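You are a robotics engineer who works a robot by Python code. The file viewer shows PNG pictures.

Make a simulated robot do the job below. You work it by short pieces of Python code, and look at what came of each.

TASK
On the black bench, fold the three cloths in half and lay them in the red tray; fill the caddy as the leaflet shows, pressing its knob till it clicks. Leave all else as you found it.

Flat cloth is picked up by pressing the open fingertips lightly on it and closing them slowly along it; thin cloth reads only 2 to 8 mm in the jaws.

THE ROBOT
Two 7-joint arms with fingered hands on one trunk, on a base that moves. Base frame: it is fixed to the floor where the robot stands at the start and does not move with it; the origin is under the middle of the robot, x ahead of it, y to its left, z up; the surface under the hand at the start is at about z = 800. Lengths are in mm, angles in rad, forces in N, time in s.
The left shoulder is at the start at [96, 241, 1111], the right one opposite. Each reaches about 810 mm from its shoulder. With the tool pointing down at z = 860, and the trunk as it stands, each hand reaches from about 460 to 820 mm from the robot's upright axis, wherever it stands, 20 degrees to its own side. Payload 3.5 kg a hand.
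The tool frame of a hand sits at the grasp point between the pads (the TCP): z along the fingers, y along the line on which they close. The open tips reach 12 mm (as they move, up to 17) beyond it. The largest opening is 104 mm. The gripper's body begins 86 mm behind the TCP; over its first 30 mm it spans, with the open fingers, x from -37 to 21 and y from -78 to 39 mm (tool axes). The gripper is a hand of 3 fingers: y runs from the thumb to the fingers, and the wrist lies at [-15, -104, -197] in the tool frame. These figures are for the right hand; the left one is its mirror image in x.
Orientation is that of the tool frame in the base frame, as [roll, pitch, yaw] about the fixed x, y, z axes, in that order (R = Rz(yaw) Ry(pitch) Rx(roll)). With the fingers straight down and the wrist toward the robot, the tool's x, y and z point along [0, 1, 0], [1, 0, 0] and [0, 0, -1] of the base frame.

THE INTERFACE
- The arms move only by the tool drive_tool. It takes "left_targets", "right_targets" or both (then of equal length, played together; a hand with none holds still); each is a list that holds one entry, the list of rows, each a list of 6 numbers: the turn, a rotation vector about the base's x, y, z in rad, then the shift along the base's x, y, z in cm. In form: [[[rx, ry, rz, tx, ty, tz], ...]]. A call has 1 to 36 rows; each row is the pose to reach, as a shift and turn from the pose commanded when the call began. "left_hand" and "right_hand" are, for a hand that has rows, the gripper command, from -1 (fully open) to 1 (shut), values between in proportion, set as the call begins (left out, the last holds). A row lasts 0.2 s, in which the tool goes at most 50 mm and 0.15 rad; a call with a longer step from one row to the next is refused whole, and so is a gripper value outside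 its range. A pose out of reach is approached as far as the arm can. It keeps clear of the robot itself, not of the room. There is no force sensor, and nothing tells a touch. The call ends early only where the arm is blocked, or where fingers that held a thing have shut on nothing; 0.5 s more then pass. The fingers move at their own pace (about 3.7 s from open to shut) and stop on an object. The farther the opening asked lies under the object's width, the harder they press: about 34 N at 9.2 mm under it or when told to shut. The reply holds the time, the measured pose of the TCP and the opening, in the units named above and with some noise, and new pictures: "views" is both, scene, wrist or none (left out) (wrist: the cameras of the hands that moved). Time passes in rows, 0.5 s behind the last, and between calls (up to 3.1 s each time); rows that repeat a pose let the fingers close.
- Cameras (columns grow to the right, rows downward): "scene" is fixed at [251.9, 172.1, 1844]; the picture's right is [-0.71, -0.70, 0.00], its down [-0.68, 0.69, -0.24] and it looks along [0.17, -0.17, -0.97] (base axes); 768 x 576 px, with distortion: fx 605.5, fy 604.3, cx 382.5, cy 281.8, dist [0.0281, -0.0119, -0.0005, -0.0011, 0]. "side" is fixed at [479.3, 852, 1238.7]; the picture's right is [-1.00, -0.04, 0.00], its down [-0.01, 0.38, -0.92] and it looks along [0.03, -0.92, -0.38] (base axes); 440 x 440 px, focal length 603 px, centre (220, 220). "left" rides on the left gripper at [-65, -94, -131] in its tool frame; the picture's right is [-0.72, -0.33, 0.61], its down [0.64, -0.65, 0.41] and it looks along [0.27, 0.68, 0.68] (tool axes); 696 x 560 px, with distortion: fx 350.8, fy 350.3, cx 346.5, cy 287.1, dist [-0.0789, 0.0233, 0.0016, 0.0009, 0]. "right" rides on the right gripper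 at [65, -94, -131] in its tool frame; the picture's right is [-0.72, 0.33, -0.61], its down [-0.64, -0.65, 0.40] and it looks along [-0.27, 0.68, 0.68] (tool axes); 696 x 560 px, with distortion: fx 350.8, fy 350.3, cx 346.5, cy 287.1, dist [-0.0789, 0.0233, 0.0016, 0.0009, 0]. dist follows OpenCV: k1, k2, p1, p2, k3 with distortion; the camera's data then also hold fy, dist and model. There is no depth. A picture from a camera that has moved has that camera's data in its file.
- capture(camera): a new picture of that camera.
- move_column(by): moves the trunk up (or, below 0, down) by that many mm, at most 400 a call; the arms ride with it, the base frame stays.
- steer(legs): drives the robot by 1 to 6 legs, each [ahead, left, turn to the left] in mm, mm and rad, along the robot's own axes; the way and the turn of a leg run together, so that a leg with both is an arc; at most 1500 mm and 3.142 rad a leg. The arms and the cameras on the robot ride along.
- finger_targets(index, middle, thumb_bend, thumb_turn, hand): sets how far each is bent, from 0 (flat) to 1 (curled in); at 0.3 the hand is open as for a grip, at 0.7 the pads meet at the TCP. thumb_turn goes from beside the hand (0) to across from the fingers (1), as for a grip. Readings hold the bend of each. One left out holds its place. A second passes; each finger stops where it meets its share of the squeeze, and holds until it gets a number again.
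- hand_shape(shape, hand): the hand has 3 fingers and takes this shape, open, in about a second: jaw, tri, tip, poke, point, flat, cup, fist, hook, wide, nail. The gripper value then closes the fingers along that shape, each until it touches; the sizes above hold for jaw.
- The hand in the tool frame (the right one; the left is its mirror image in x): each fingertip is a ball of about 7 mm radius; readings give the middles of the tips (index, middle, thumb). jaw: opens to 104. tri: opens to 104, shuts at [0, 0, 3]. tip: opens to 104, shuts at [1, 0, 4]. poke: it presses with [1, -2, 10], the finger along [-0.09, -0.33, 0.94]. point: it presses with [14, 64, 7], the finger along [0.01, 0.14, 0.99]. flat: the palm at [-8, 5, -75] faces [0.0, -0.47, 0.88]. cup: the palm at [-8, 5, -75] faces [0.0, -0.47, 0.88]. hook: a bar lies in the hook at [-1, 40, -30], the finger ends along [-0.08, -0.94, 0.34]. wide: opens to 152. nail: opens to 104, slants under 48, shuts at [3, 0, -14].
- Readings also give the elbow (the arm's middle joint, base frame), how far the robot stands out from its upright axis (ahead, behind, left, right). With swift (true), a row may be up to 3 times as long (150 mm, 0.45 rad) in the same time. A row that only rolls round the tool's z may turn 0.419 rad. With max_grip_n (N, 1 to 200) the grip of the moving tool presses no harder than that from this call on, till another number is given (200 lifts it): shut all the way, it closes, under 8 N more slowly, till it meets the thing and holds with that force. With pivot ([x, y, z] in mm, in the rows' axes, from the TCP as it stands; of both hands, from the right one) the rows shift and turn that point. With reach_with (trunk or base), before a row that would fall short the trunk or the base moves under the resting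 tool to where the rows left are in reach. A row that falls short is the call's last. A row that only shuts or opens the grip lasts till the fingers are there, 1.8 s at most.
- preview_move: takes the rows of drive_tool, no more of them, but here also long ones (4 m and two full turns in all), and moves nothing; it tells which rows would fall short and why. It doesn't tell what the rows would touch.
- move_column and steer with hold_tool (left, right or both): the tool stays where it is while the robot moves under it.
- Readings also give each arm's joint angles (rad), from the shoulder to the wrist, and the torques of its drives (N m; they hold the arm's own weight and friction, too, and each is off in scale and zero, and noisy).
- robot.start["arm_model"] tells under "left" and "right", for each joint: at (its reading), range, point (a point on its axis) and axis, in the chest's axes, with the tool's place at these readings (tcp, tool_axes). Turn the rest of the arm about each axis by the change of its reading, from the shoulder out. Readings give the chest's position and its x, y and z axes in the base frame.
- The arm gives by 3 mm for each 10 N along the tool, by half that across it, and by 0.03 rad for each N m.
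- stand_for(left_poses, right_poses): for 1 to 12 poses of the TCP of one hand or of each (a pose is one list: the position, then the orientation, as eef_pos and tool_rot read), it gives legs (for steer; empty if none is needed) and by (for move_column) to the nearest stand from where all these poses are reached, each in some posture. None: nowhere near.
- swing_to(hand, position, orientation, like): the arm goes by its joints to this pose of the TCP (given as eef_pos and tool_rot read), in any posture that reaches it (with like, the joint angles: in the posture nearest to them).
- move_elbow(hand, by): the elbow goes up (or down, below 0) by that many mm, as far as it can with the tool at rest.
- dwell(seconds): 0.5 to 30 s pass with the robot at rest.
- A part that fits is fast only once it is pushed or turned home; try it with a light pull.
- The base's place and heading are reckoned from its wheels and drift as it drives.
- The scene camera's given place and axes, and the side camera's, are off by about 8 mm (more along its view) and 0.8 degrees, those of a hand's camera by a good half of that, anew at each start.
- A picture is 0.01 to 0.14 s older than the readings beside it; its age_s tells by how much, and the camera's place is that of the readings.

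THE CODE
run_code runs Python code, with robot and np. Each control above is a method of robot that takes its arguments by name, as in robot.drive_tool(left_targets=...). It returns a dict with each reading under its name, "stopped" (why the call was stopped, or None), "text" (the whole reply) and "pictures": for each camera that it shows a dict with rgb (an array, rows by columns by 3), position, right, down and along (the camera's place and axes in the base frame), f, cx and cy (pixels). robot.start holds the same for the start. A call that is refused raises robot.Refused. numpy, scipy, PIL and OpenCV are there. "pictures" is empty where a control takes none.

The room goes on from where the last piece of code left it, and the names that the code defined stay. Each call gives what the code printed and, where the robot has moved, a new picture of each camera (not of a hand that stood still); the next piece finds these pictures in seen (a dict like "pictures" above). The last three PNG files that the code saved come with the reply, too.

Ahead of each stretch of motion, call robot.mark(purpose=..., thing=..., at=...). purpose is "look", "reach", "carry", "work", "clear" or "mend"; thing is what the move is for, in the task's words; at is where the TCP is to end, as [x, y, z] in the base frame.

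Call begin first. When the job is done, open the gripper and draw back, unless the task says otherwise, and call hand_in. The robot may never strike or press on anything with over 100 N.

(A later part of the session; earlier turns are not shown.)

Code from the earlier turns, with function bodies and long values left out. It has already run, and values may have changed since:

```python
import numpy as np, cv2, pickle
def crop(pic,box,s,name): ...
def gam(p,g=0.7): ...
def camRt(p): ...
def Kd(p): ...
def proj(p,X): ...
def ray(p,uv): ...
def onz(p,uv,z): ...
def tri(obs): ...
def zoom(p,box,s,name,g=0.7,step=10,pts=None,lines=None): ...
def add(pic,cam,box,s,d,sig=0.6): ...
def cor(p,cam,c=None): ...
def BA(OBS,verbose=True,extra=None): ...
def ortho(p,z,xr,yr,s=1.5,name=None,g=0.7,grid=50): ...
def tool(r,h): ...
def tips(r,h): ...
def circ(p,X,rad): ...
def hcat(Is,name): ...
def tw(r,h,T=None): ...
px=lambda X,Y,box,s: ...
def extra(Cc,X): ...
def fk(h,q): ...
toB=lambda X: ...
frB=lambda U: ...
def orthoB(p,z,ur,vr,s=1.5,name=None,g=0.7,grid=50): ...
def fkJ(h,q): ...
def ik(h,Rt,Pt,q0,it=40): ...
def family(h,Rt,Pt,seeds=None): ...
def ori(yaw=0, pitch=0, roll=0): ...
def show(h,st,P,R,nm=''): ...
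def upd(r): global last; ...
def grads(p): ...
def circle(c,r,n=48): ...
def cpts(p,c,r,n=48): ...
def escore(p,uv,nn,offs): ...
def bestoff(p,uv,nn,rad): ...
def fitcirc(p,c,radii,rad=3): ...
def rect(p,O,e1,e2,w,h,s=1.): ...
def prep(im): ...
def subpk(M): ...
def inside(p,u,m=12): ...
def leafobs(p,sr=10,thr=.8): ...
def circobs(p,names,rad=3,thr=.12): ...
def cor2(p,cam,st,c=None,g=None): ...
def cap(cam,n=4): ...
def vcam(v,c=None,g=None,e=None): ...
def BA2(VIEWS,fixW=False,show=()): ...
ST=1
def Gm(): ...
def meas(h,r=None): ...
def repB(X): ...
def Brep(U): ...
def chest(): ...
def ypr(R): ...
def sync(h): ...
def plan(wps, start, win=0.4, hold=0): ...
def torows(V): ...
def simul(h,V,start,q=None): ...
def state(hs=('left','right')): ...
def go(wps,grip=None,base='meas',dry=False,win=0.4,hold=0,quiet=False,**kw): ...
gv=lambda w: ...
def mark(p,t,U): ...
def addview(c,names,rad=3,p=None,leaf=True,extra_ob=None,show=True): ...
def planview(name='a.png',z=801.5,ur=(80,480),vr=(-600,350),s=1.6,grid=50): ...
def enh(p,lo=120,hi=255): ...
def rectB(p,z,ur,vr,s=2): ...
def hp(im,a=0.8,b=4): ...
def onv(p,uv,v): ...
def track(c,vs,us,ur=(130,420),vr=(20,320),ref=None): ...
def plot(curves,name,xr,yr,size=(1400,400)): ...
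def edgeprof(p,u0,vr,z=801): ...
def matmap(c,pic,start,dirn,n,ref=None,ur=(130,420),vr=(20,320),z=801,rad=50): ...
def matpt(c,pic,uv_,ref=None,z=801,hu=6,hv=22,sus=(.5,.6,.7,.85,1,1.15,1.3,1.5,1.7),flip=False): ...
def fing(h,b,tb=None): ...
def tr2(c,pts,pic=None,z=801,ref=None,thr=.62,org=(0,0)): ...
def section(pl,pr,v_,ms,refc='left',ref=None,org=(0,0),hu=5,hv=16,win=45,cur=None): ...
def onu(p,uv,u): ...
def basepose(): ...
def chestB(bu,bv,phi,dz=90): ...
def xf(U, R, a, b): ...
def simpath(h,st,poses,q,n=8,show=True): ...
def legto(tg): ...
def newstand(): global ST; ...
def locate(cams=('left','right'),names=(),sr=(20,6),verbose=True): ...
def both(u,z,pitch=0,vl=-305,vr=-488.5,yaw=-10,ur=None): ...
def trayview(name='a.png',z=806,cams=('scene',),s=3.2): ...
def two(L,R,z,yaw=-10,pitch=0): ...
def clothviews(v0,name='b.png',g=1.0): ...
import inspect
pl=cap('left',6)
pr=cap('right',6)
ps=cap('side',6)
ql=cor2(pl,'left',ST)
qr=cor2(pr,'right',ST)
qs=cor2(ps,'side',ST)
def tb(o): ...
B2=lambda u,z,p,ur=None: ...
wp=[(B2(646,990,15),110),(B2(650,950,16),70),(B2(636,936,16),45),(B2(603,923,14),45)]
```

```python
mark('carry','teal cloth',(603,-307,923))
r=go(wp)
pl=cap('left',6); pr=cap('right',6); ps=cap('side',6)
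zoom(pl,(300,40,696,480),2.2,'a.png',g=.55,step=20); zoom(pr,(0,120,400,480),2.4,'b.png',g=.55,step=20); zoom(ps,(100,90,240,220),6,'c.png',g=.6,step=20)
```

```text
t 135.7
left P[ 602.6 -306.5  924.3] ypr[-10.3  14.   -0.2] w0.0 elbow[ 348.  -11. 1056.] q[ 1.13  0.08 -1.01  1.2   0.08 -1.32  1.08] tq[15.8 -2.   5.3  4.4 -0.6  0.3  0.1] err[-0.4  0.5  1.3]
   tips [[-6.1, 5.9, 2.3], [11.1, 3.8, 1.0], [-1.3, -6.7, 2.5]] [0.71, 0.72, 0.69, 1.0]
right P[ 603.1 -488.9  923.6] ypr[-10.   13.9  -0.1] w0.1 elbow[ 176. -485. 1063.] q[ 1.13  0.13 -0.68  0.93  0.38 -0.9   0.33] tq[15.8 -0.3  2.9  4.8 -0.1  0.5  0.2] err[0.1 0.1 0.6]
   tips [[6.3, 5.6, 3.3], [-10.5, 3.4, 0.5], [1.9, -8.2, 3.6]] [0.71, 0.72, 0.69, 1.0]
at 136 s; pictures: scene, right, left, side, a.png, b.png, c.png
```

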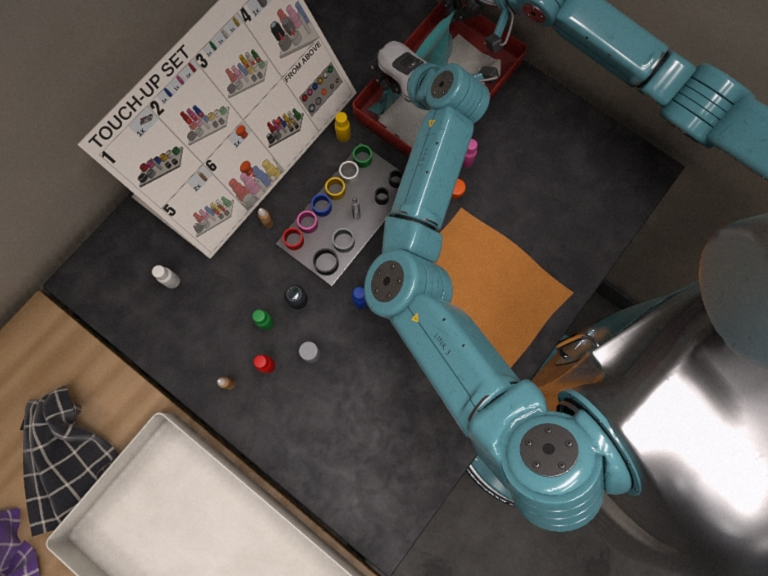

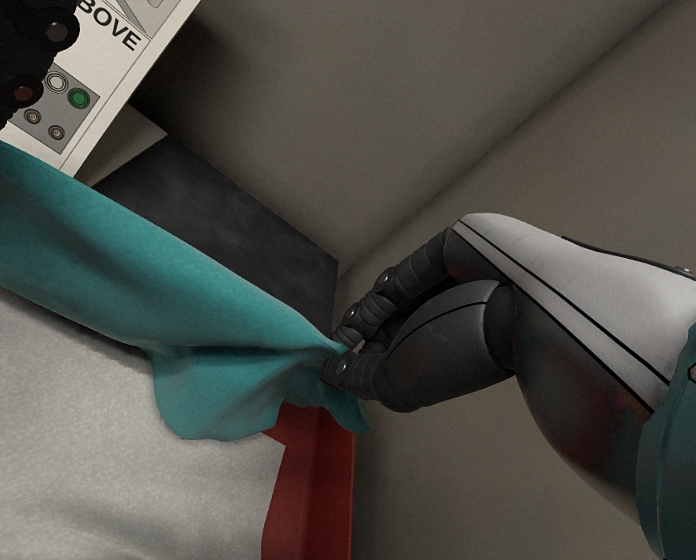

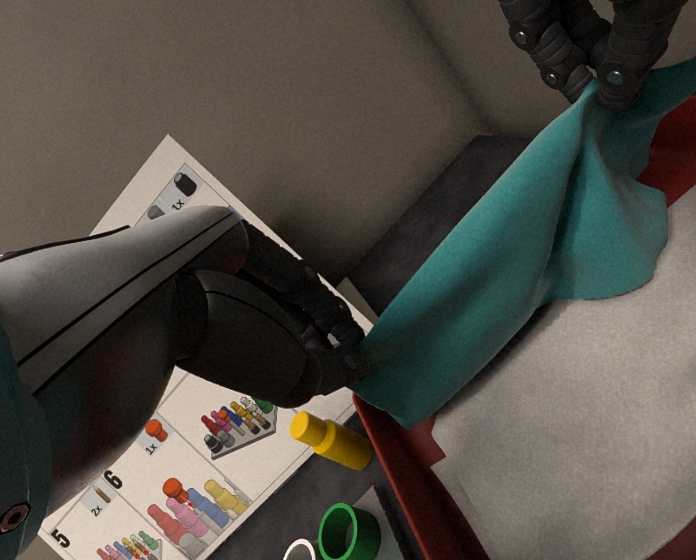

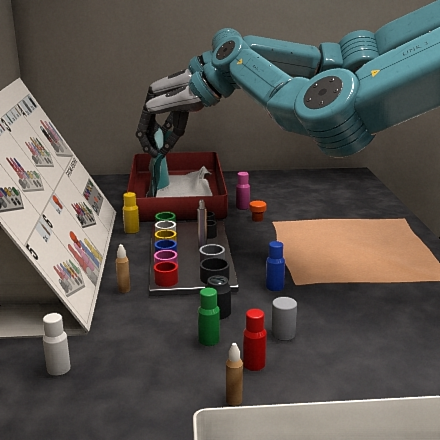

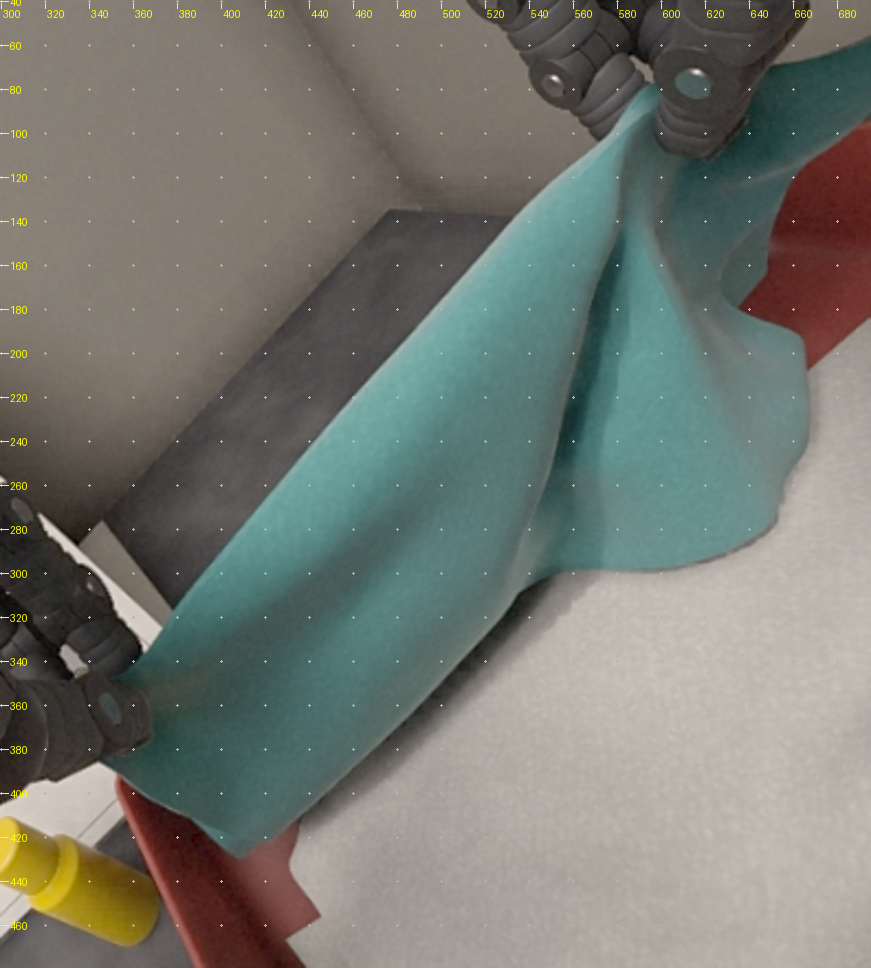

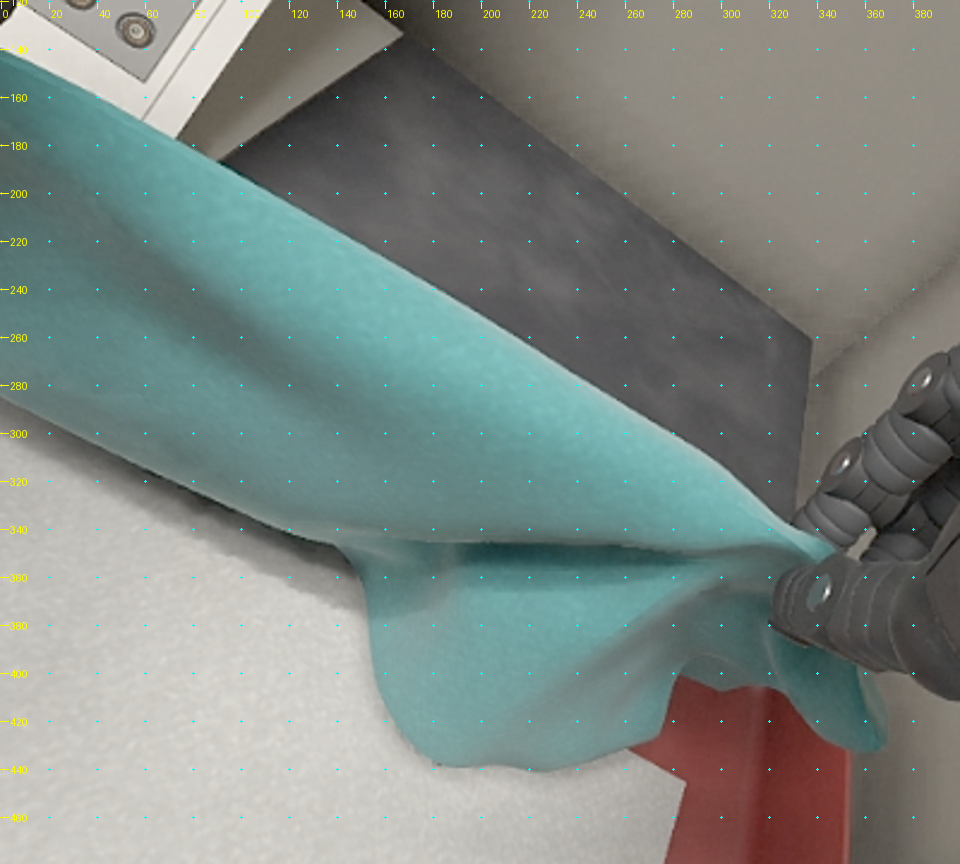

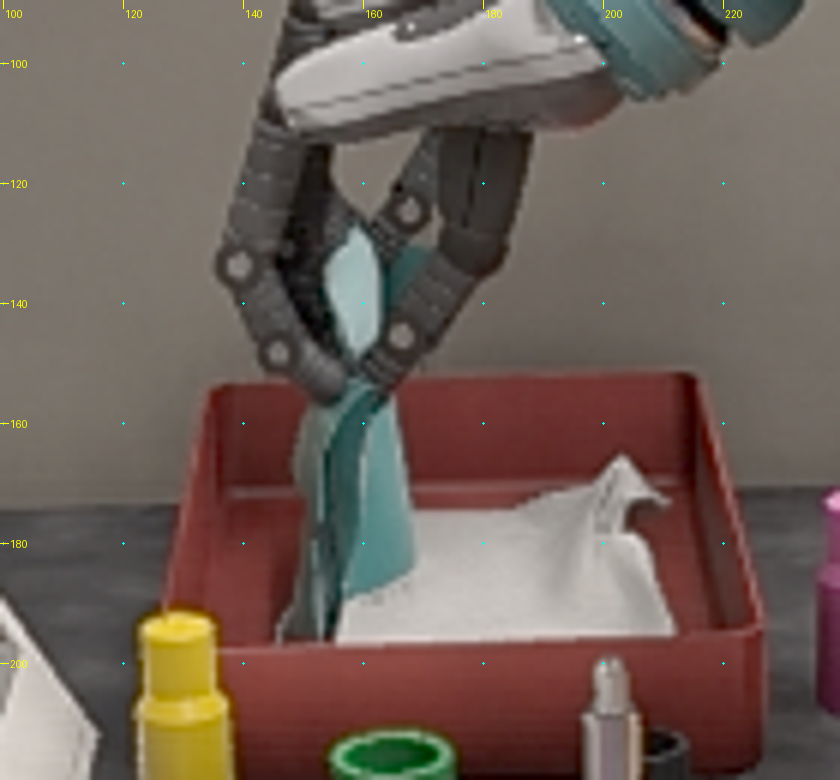

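```python
ql=cor2(pl,'left',ST); qr=cor2(pr,'right',ST); qs=cor2(ps,'side',ST)
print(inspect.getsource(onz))
for nm,q,P_ in (('L',ql,[(548,300),(590,298),(630,291),(651,277),(666,238),(663,195),(636,181),(648,163)]),('R',qr,[(143,349),(155,385),(168,425),(182,438),(225,440),(262,432),(274,425),(282,400),(300,407)])):
    print(nm,[np.round(toB(onz(q,np.array(p_,float),808)[0]))[:2].tolist() for p_ in P_])
print(tb([(ql,np.array([651,277.])),(qr,np.array([182,438.]))]))
print(tb([(ql,np.array([663,195.])),(qr,np.array([274,425.]))]))
print(tb([(ql,np.array([636,181.])),(qr,np.array([282,400.]))]))
print(tb([(ql,np.array([648,163.])),(qr,np.array([300,407.]))]))
hcat([orthoB(q,808,(480,700),(-570,-260),2.4,None,g=.6,grid=20) for q in (ql,qr)],'a.png')
orthoB(cor(cap('scene',4),'scene'),808,(480,700),(-570,-260),3,'b.png',g=.6,grid=20);
```

```text
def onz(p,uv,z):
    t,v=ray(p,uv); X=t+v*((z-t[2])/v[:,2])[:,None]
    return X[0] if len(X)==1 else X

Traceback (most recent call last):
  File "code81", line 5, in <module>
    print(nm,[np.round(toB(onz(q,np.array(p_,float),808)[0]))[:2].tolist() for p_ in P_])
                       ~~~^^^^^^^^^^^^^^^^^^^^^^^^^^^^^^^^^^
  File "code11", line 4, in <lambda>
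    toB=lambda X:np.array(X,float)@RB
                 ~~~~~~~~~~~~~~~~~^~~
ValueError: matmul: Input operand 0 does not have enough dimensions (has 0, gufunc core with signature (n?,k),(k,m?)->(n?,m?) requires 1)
at 136 s; pictures: none, as the robot has not moved
```

```python
for nm,q,P_ in (('L',ql,[(548,300),(590,298),(630,291),(651,277),(666,238),(663,195),(636,181),(648,163)]),('R',qr,[(143,349),(155,385),(168,425),(182,438),(225,440),(262,432),(274,425),(282,400),(300,407)])):
    print(nm,[np.round(toB(onz(q,np.array(p_,float),808)))[:2].tolist() for p_ in P_])
print(tb([(ql,np.array([651,277.])),(qr,np.array([182,438.]))]))
print(tb([(ql,np.array([663,195.])),(qr,np.array([274,425.]))]))
print(tb([(ql,np.array([636,181.])),(qr,np.array([282,400.]))]))
print(tb([(ql,np.array([648,163.])),(qr,np.array([300,407.]))]))
hcat([orthoB(q,808,(480,700),(-570,-260),2.4,None,g=.6,grid=20) for q in (ql,qr)],'a.png')
orthoB(cor(cap('scene',4),'scene'),808,(480,700),(-570,-260),3,'b.png',g=.6,grid=20);
```

```text
L [[628.0, -415.0], [607.0, -430.0], [591.0, -446.0], [588.0, -459.0], [598.0, -487.0], [621.0, -518.0], [645.0, -526.0], [649.0, -543.0]]
R [[631.0, -411.0], [612.0, -428.0], [592.0, -446.0], [588.0, -457.0], [597.0, -485.0], [613.0, -510.0], [622.0, -518.0], [645.0, -521.0], [647.0, -539.0]]
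(array([ 584.4, -455.7,  814.8]), [array([-1.3, -0.1]), array([0. , 1.1])])
(array([ 623.5, -520. ,  805.3]), [array([-0.7,  0. ]), array([0.1, 0.5])])
(array([ 630.3, -510.1,  827.7]), [array([-1.9, -0. ]), array([0. , 1.5])])
(array([ 633.3, -526.8,  827. ]), [array([-0.5,  0. ]), array([0. , 0.3])])
at 136 s; pictures: a.png, b.png
```

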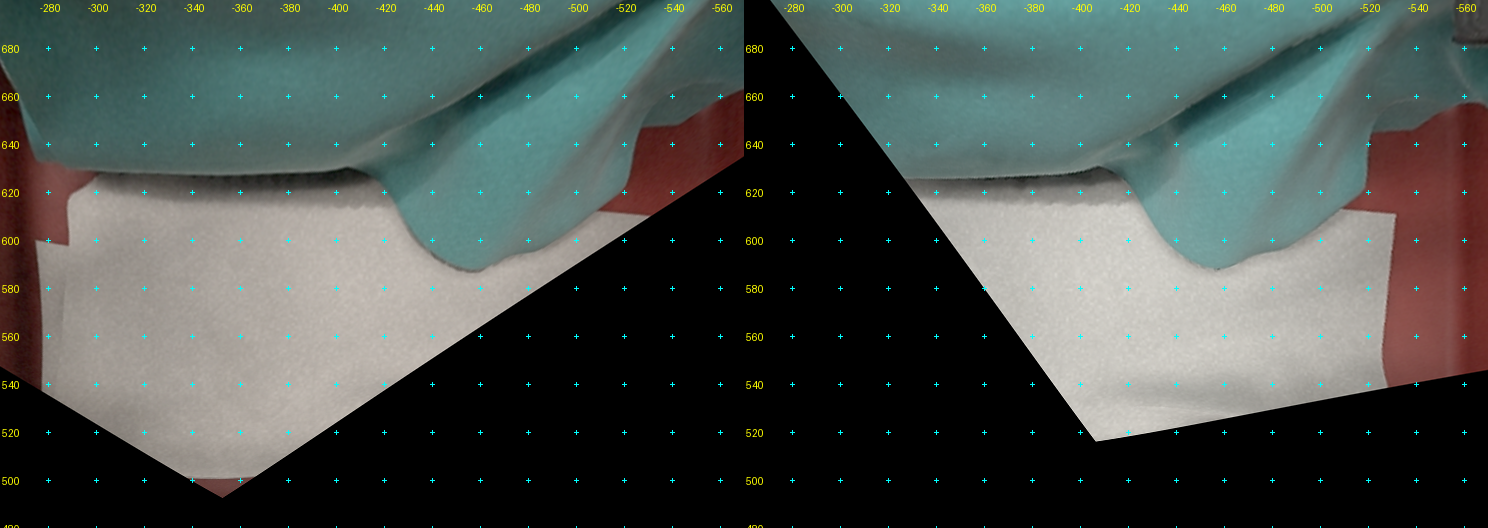

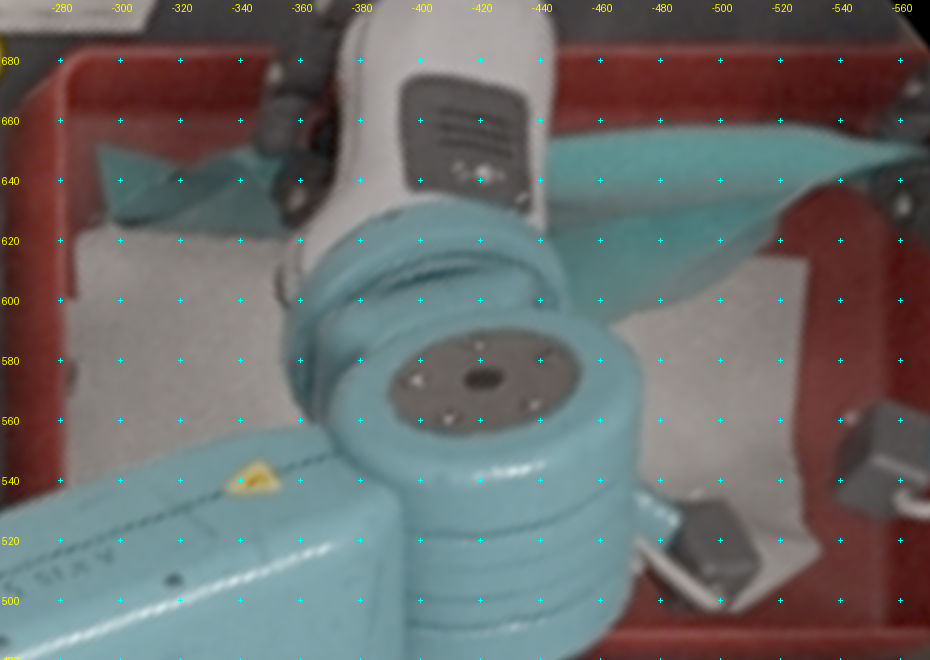

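```python
mark('carry','teal cloth',(580,-307,915))
r=go([(B2(580,914,12,ur=558),45)],base='cmd')
def trv():
    global pl,pr,ps,ql,qr,qs
    pl=cap('left',6); pr=cap('right',6); ps=cap('side',6)
    ql=cor2(pl,'left',ST); qr=cor2(pr,'right',ST); qs=cor2(ps,'side',ST)
    hcat([orthoB(q,808,(480,700),(-570,-260),2.4,None,g=.6,grid=20) for q in (ql,qr)],'a.png')
    orthoB(cor(cap('scene',4),'scene'),808,(480,700),(-570,-260),3,'b.png',g=.6,grid=20); zoom(ps,(100,90,240,220),6,'c.png',g=.6,step=20)
trv()
```

```text
t 137.8
left P[ 579.4 -306.8  914.5] ypr[-10.1  12.4   0.1] w0.0 elbow[ 342.   -7. 1045.] q[ 1.09  0.09 -1.02  1.28  0.07 -1.38  1.1 ] tq[15.9 -2.   5.4  3.6 -0.6  0.4  0.1] err[-0.6  0.2  0.5]
   tips [[-6.1, 5.9, 2.3], [11.1, 3.8, 1.0], [-1.3, -6.7, 2.5]] [0.71, 0.72, 0.69, 1.0]
right P[ 557.9 -489.3  914.2] ypr[-10.   11.8   0.1] w0.1 elbow[ 141. -508. 1032.] q[ 1.    0.24 -0.66  1.23  0.37 -1.04  0.39] tq[14.2  1.1  3.6  5.  -0.2  0.4  0.1] err[-0.1 -0.3  0.2]
   tips [[6.3, 5.6, 3.3], [-10.5, 3.4, 0.5], [2.3, -9.3, 3.2]] [0.71, 0.72, 0.7, 1.0]
at 138 s; pictures: scene, right, left, side, a.png, b.png, c.png
```

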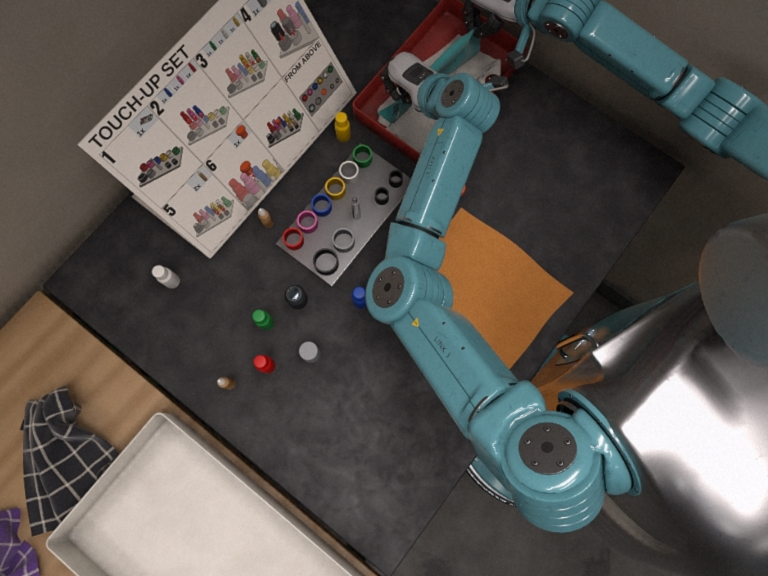

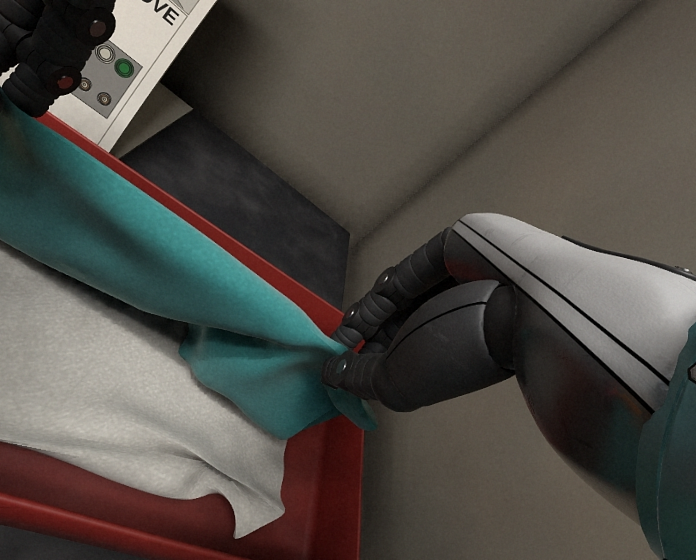

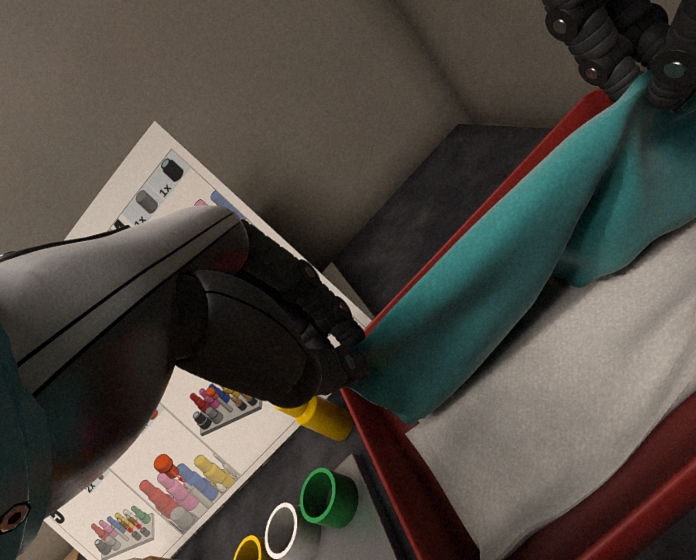

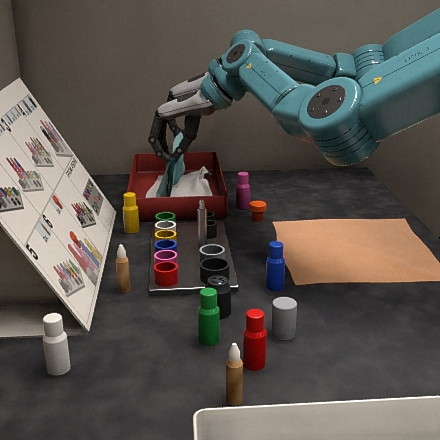

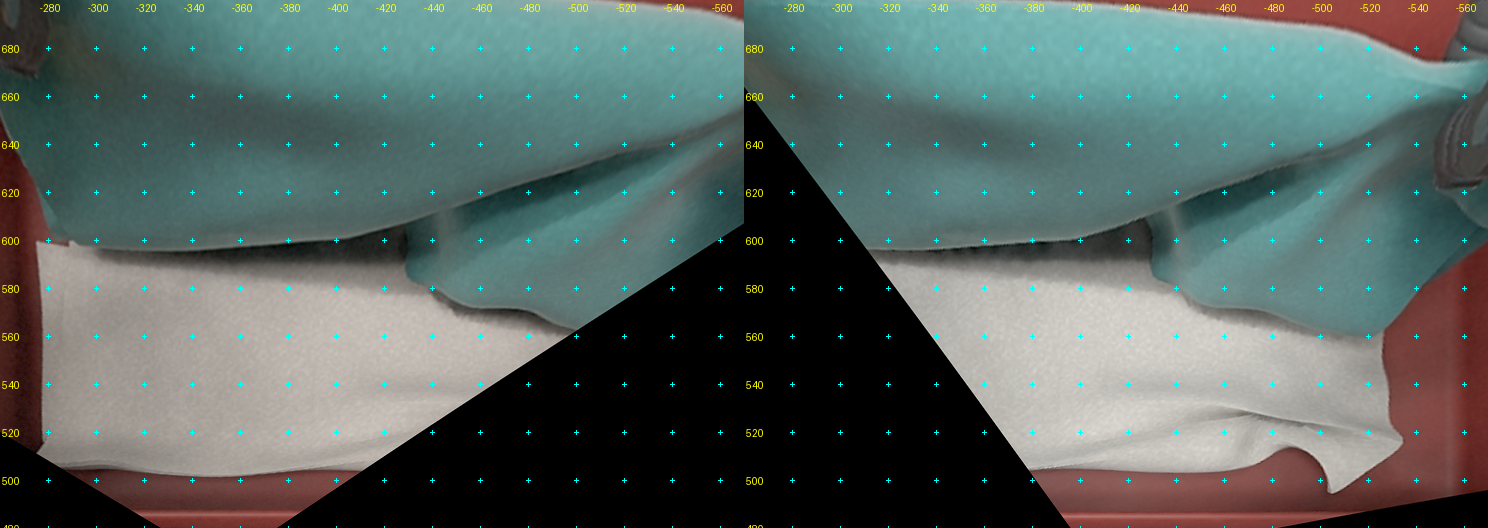

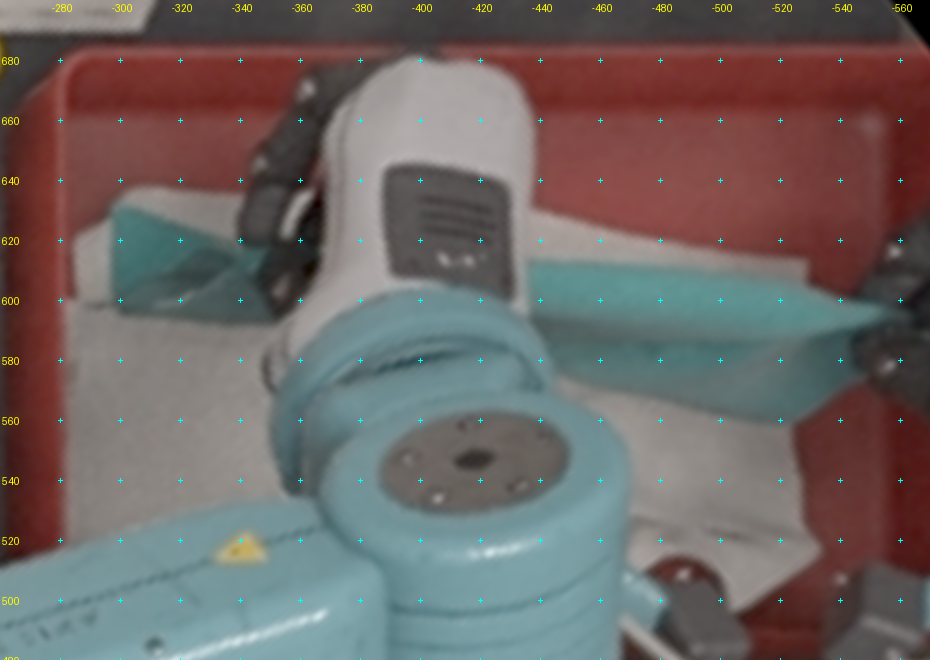

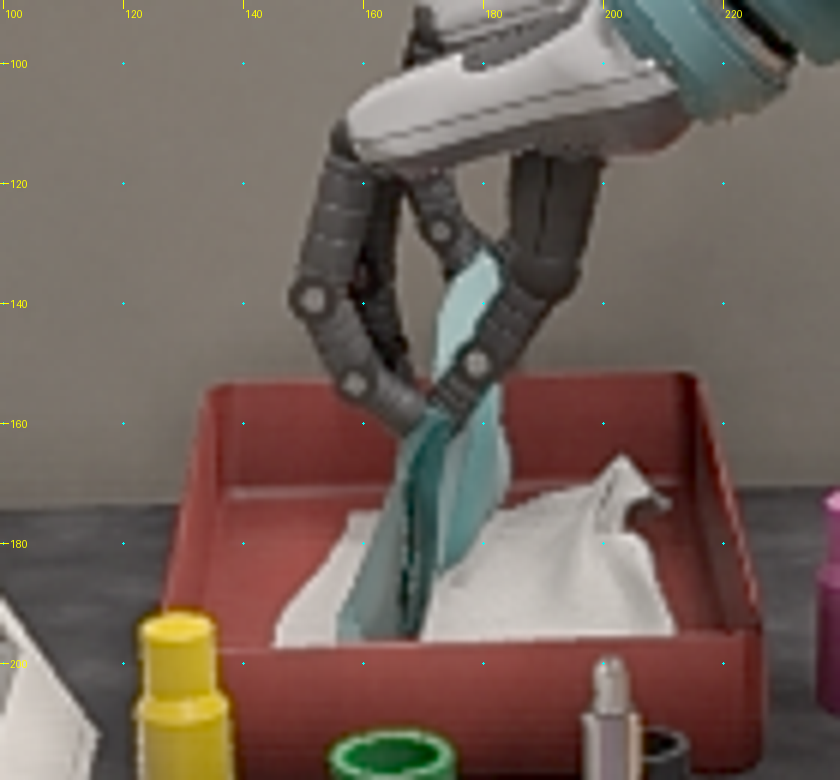

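```python
mark('carry','teal cloth',(622,-307,912))
r=upd(robot.move_elbow(hand='right',by=-28)); state(['right'])
r=go([(B2(622,912,15,ur=620),50)])
trv()
```

```text
right P[ 558.  -489.   914.3] ypr[-10.   11.8  -0. ] w0.1 elbow[ 147. -459. 1008.] q[ 0.9   0.06 -0.33  1.23  0.18 -1.11  0.13] tq[14.1  0.2  1.7  5.8 -0.1  0.5  0.2] err[-0.  -0.   0.3]
   tips [[6.3, 5.6, 3.3], [-10.5, 3.4, 0.5], [1.2, -9.2, 2.1]] [0.71, 0.72, 0.7, 1.0]
t 141.5
left P[ 622.1 -306.7  911.8] ypr[-9.7 14.4 -0.2] w0.0 elbow[ 346.  -20. 1059.] q[ 1.14  0.05 -1.    1.08  0.06 -1.23  1.08] tq[16.8 -2.8  5.   4.  -0.6  0.4  0.1] err[ 0.1  0.3 -0.2]
   tips [[-6.1, 5.9, 2.3], [11.1, 3.8, 1.0], [-1.3, -6.7, 2.5]] [0.71, 0.72, 0.69, 1.0]
right P[ 620.1 -489.   912.4] ypr[-10.   15.1   0. ] w0.1 elbow[ 189. -455. 1064.] q[ 1.13  0.   -0.46  0.76  0.25 -0.81  0.18] tq[15.5 -0.5  2.   6.1 -0.   0.5  0.2] err[0.1 0.  0.4]
   tips [[6.3, 5.6, 3.3], [-10.5, 3.4, 0.5], [1.2, -9.2, 2.1]] [0.71, 0.72, 0.7, 1.0]
at 142 s; pictures: scene, right, left, side, a.png, b.png, c.png
```

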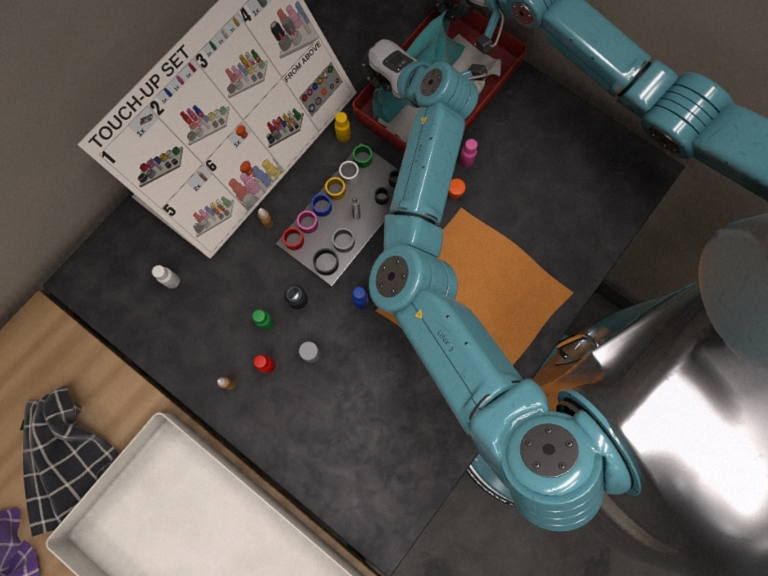

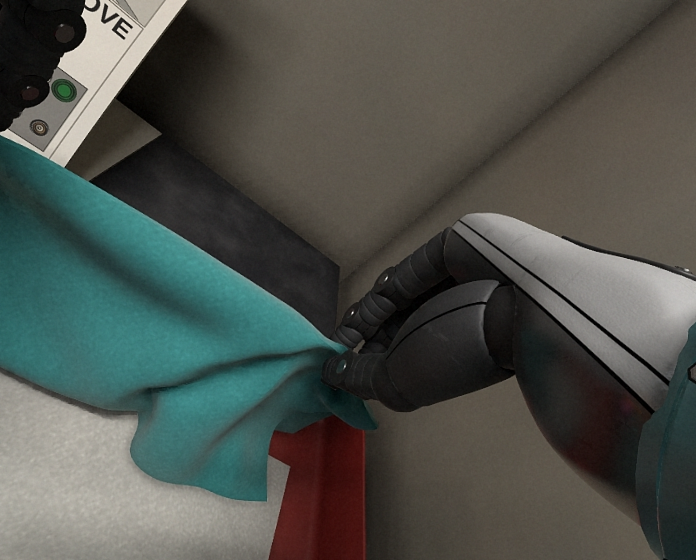

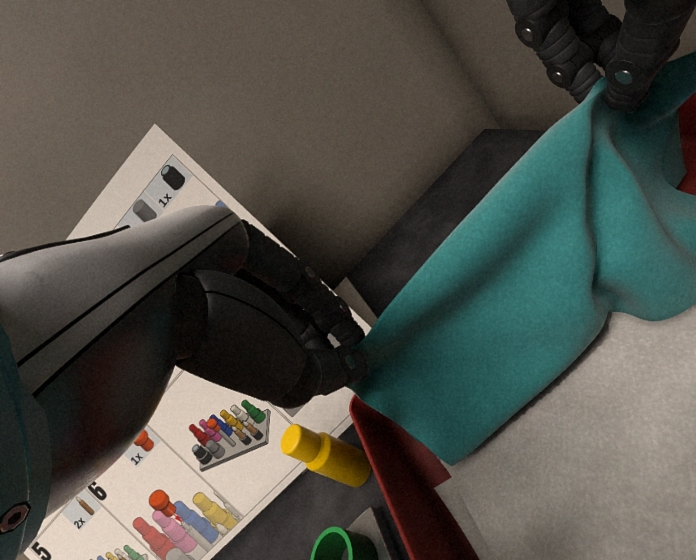

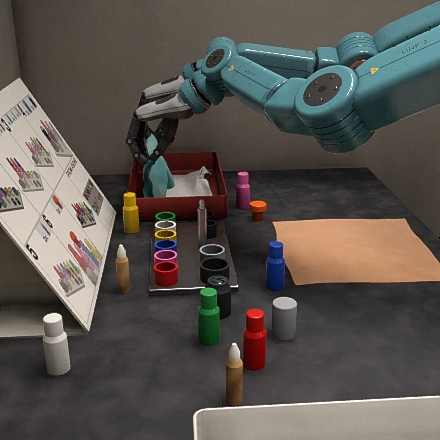

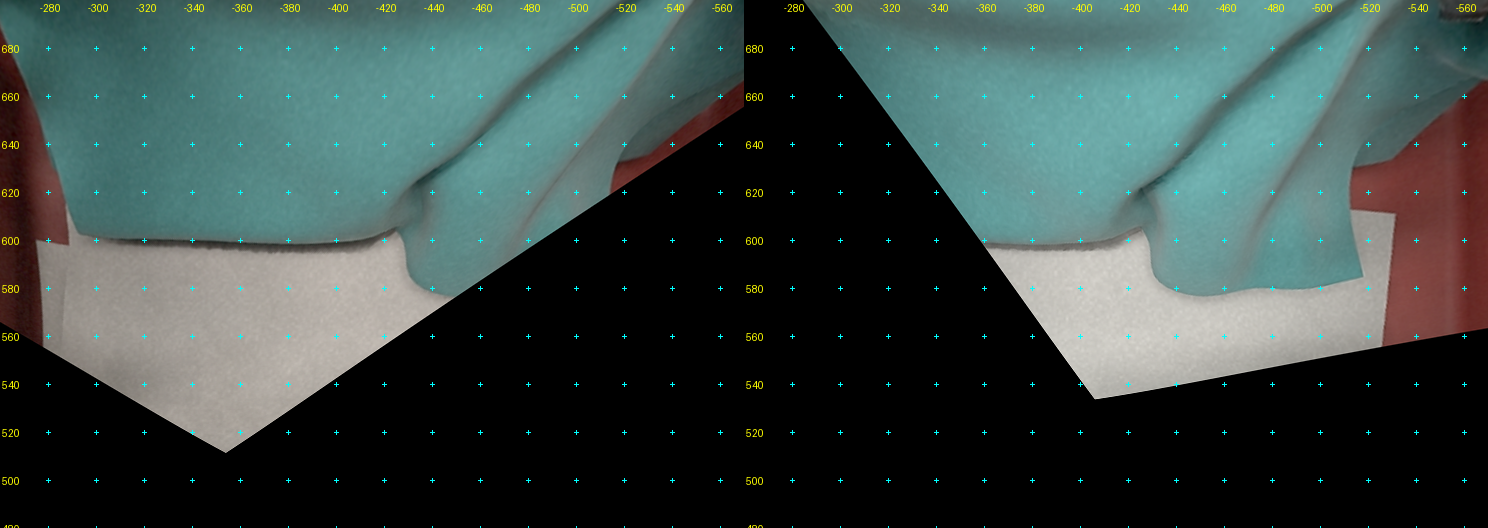

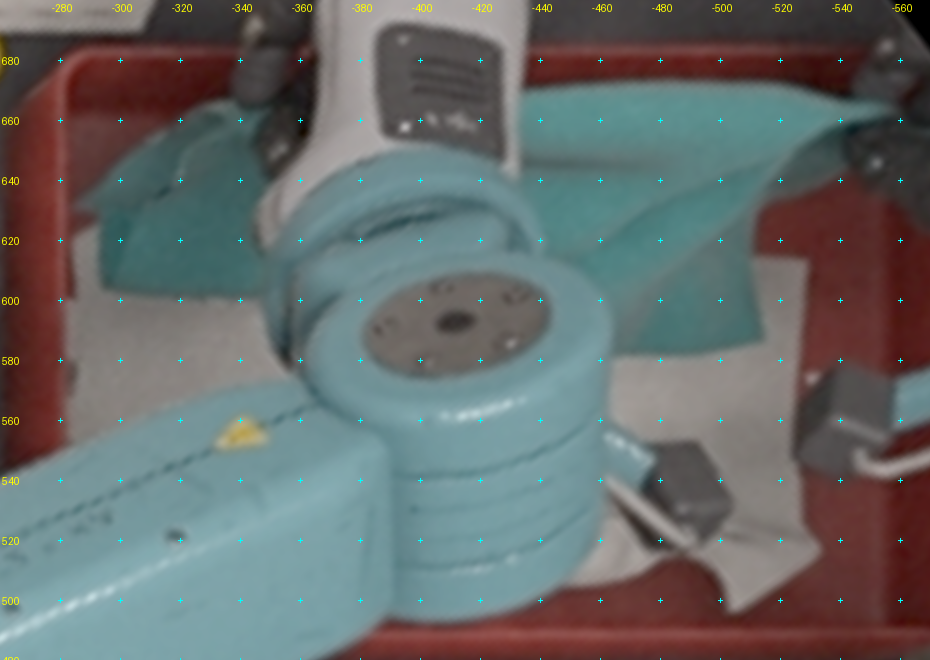

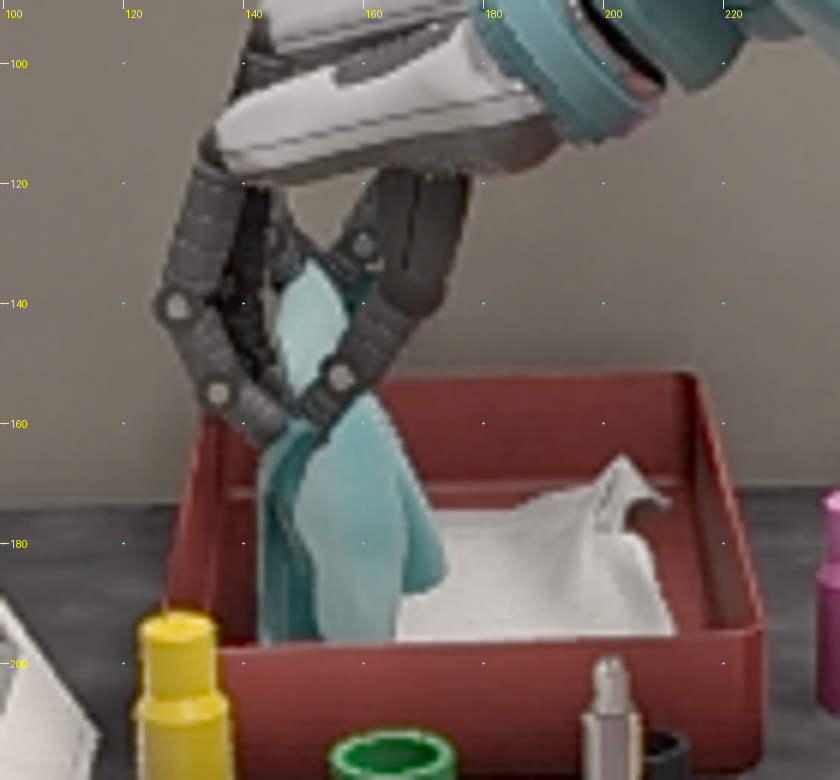

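```python
wp=[({'left':((630,-307,914),ori(-10,16)),'right':((688,-478,924),ori(-10,28))},60)]
go(wp,dry=True)
mark('carry','teal cloth',(688,-478,924))
r=go(wp,base='cmd')
trv()
```

```text
rows 8 right hand would fall short: row 6, 7, 8 (row 6: the arm is stretched; short by 13.0 mm and 0.035 rad; the last pose is in reach with the trunk moved by -150.0 mm; with reach_with the robot looks for a place from which the rows are in reach)
left 
left max ik err 0.0 elbow [[346, -20, 1059], [347, -20, 1059], [347, -20, 1059], [347, -20, 1060], [347, -20, 1060]] q [ 1.15  0.06 -1.01  1.06  0.04 -1.19  1.09]
right max ik err 52.1 elbow [[190, -453, 1066], [200, -443, 1081], [222, -422, 1126], [221, -416, 1120], [223, -424, 1131]] q [ 1.53 -0.12 -2.57  0.26  1.53 -0.09  1.08]
t 143.6
left P[ 628.  -306.8  913.9] ypr[-9.7 15.1 -0.2] w0.0 elbow[ 347.  -22. 1061.] q[ 1.15  0.05 -1.    1.06  0.05 -1.21  1.08] tq[16.8 -2.9  4.8  4.1 -0.5  0.5  0.1] err[-2.   0.2 -0.1]
   tips [[-6.1, 5.9, 2.3], [11.1, 3.8, 1.0], [-1.3, -6.7, 2.5]] [0.71, 0.72, 0.69, 1.0]
right P[ 664.8 -481.   920.3] ypr[-9.9 24.  -0. ] w0.1 elbow[ 221. -423. 1125.] q[ 1.35 -0.12 -0.6   0.23  0.36 -0.36  0.19] tq[16.9 -0.4  1.2  5.8  0.1  0.7  0.2] err[-23.2  -3.   -3.7]
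   tips [[6.3, 5.6, 3.3], [-10.5, 3.4, 0.5], [1.2, -9.2, 2.1]] [0.71, 0.72, 0.7, 1.0]
at 144 s; pictures: scene, right, left, side, a.png, b.png, c.png
```

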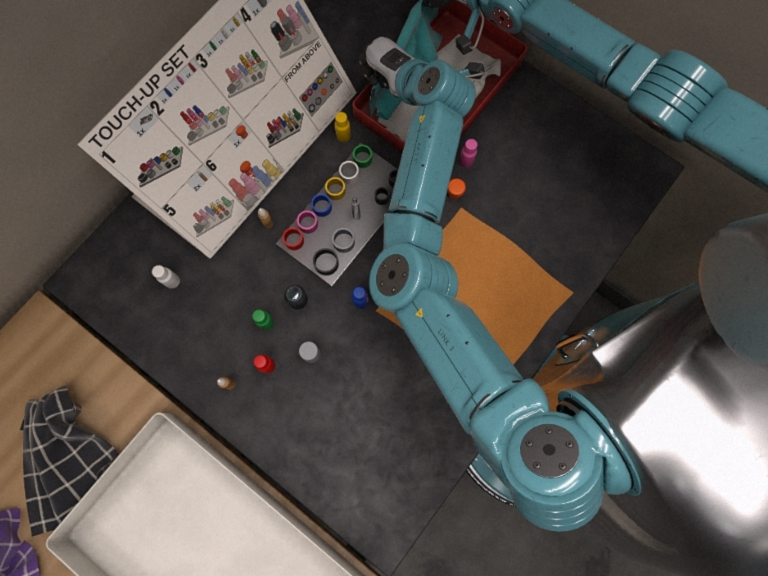

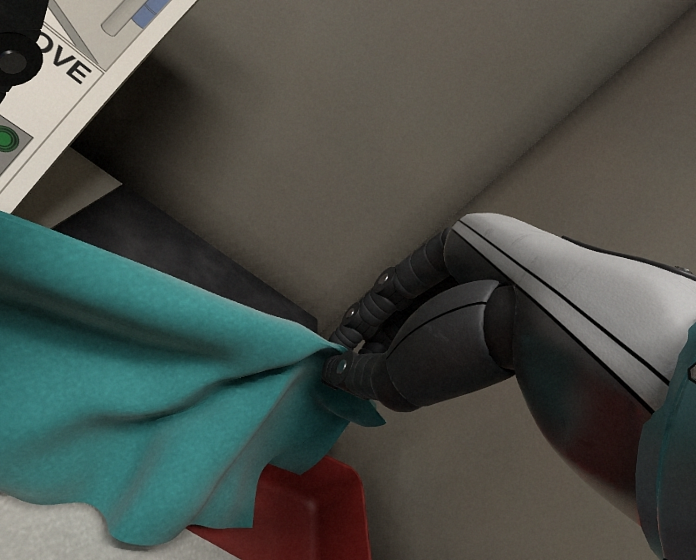

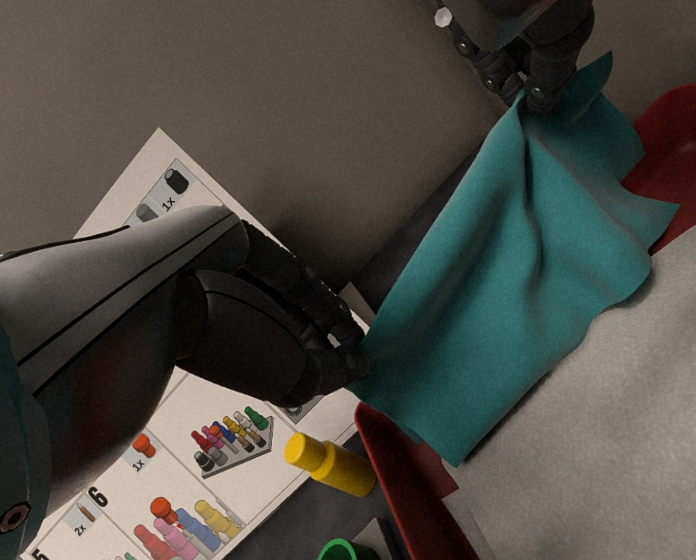

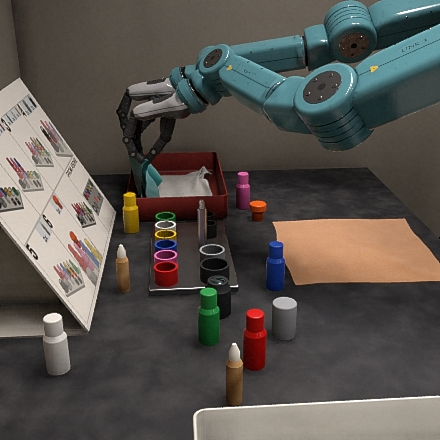

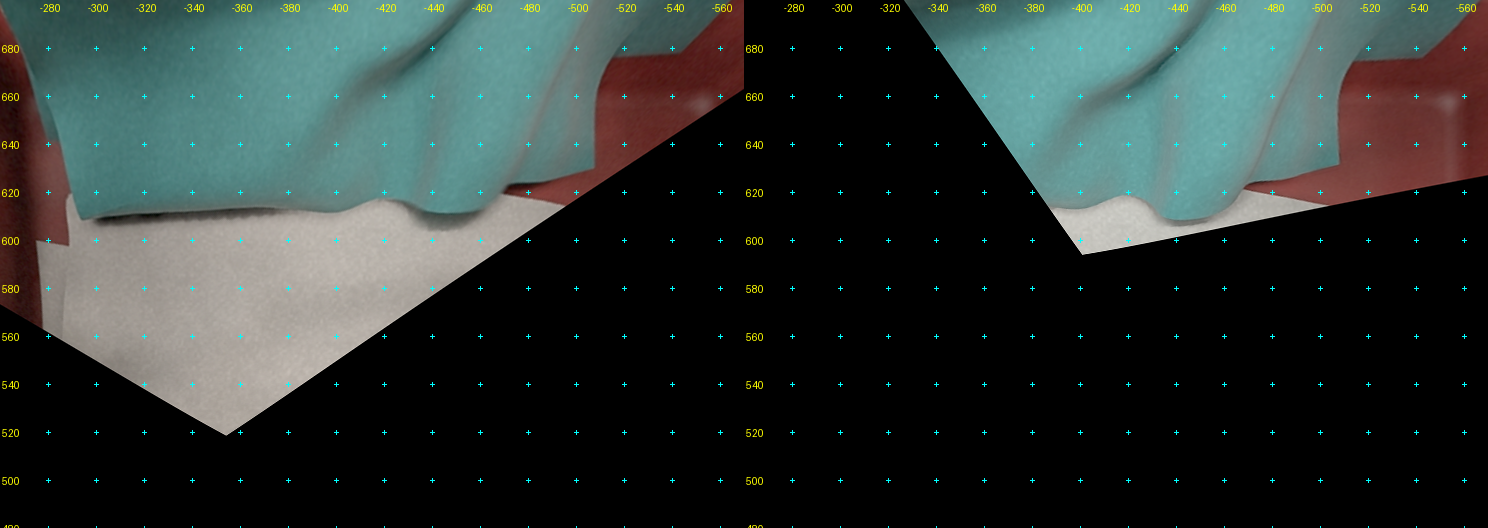

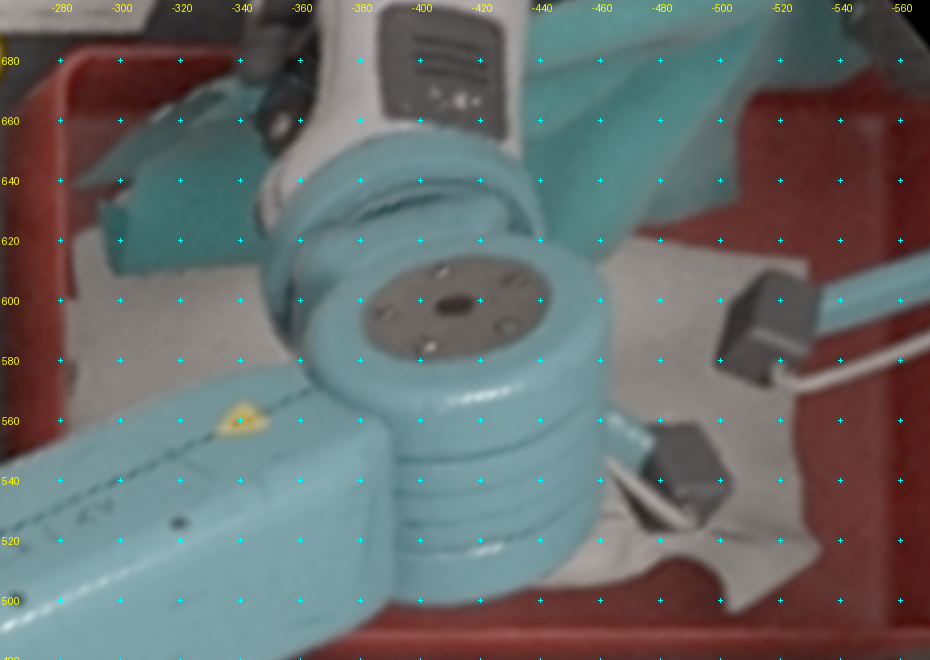

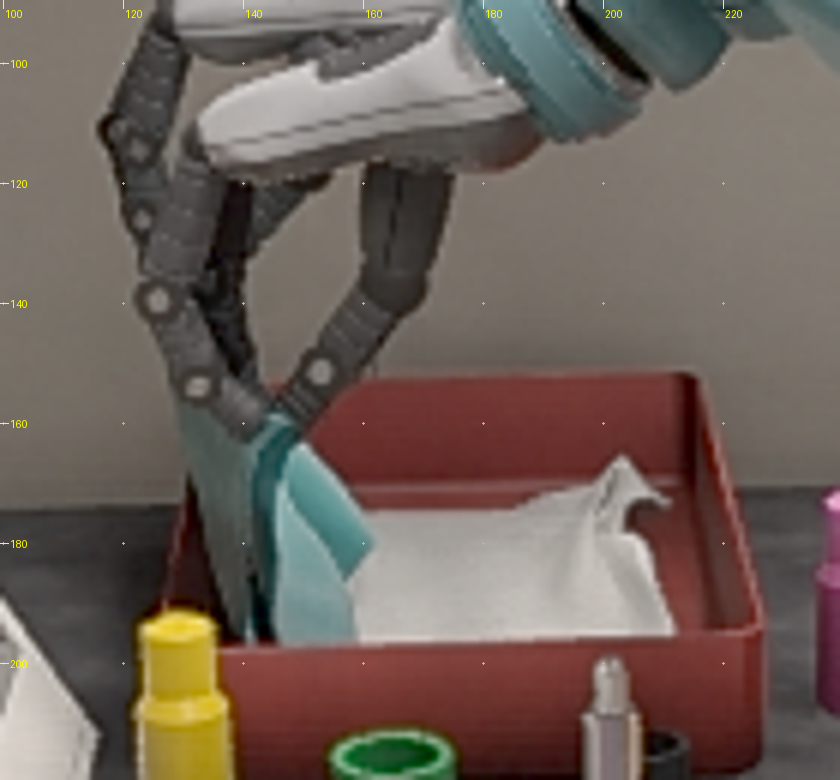

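```python
mark('carry','teal cloth',(612,-307,900))
wp=[({'left':((612,-307,900),ori(-10,13)),'right':((590,-488,909),ori(-10,14))},55)]
r=go(wp)
trv()
```

```text
t 146.2
left P[ 612.7 -307.   899.9] ypr[-10.2  13.6   0.1] w0.0 elbow[ 344.  -16. 1054.] q[ 1.13  0.07 -1.03  1.1   0.08 -1.22  1.1 ] tq[16.4 -2.3  5.   3.8 -0.6  0.3  0.1] err[ 0.7  0.  -0.1]
   tips [[-6.1, 5.9, 2.3], [11.1, 3.8, 1.0], [-1.3, -6.7, 2.5]] [0.71, 0.72, 0.69, 1.0]
right P[ 589.5 -487.7  909. ] ypr[-10.   14.    0.1] w0.1 elbow[ 162. -492. 1048.] q[ 1.07  0.17 -0.69  1.02  0.36 -0.9   0.37] tq[15.3  0.4  3.   4.3 -0.1  0.4  0.2] err[-0.5  0.3 -0. ]
   tips [[6.3, 5.6, 3.3], [-10.5, 3.4, 0.5], [1.2, -9.2, 2.1]] [0.71, 0.72, 0.7, 1.0]
at 146 s; pictures: scene, right, left, side, a.png, b.png, c.png
```

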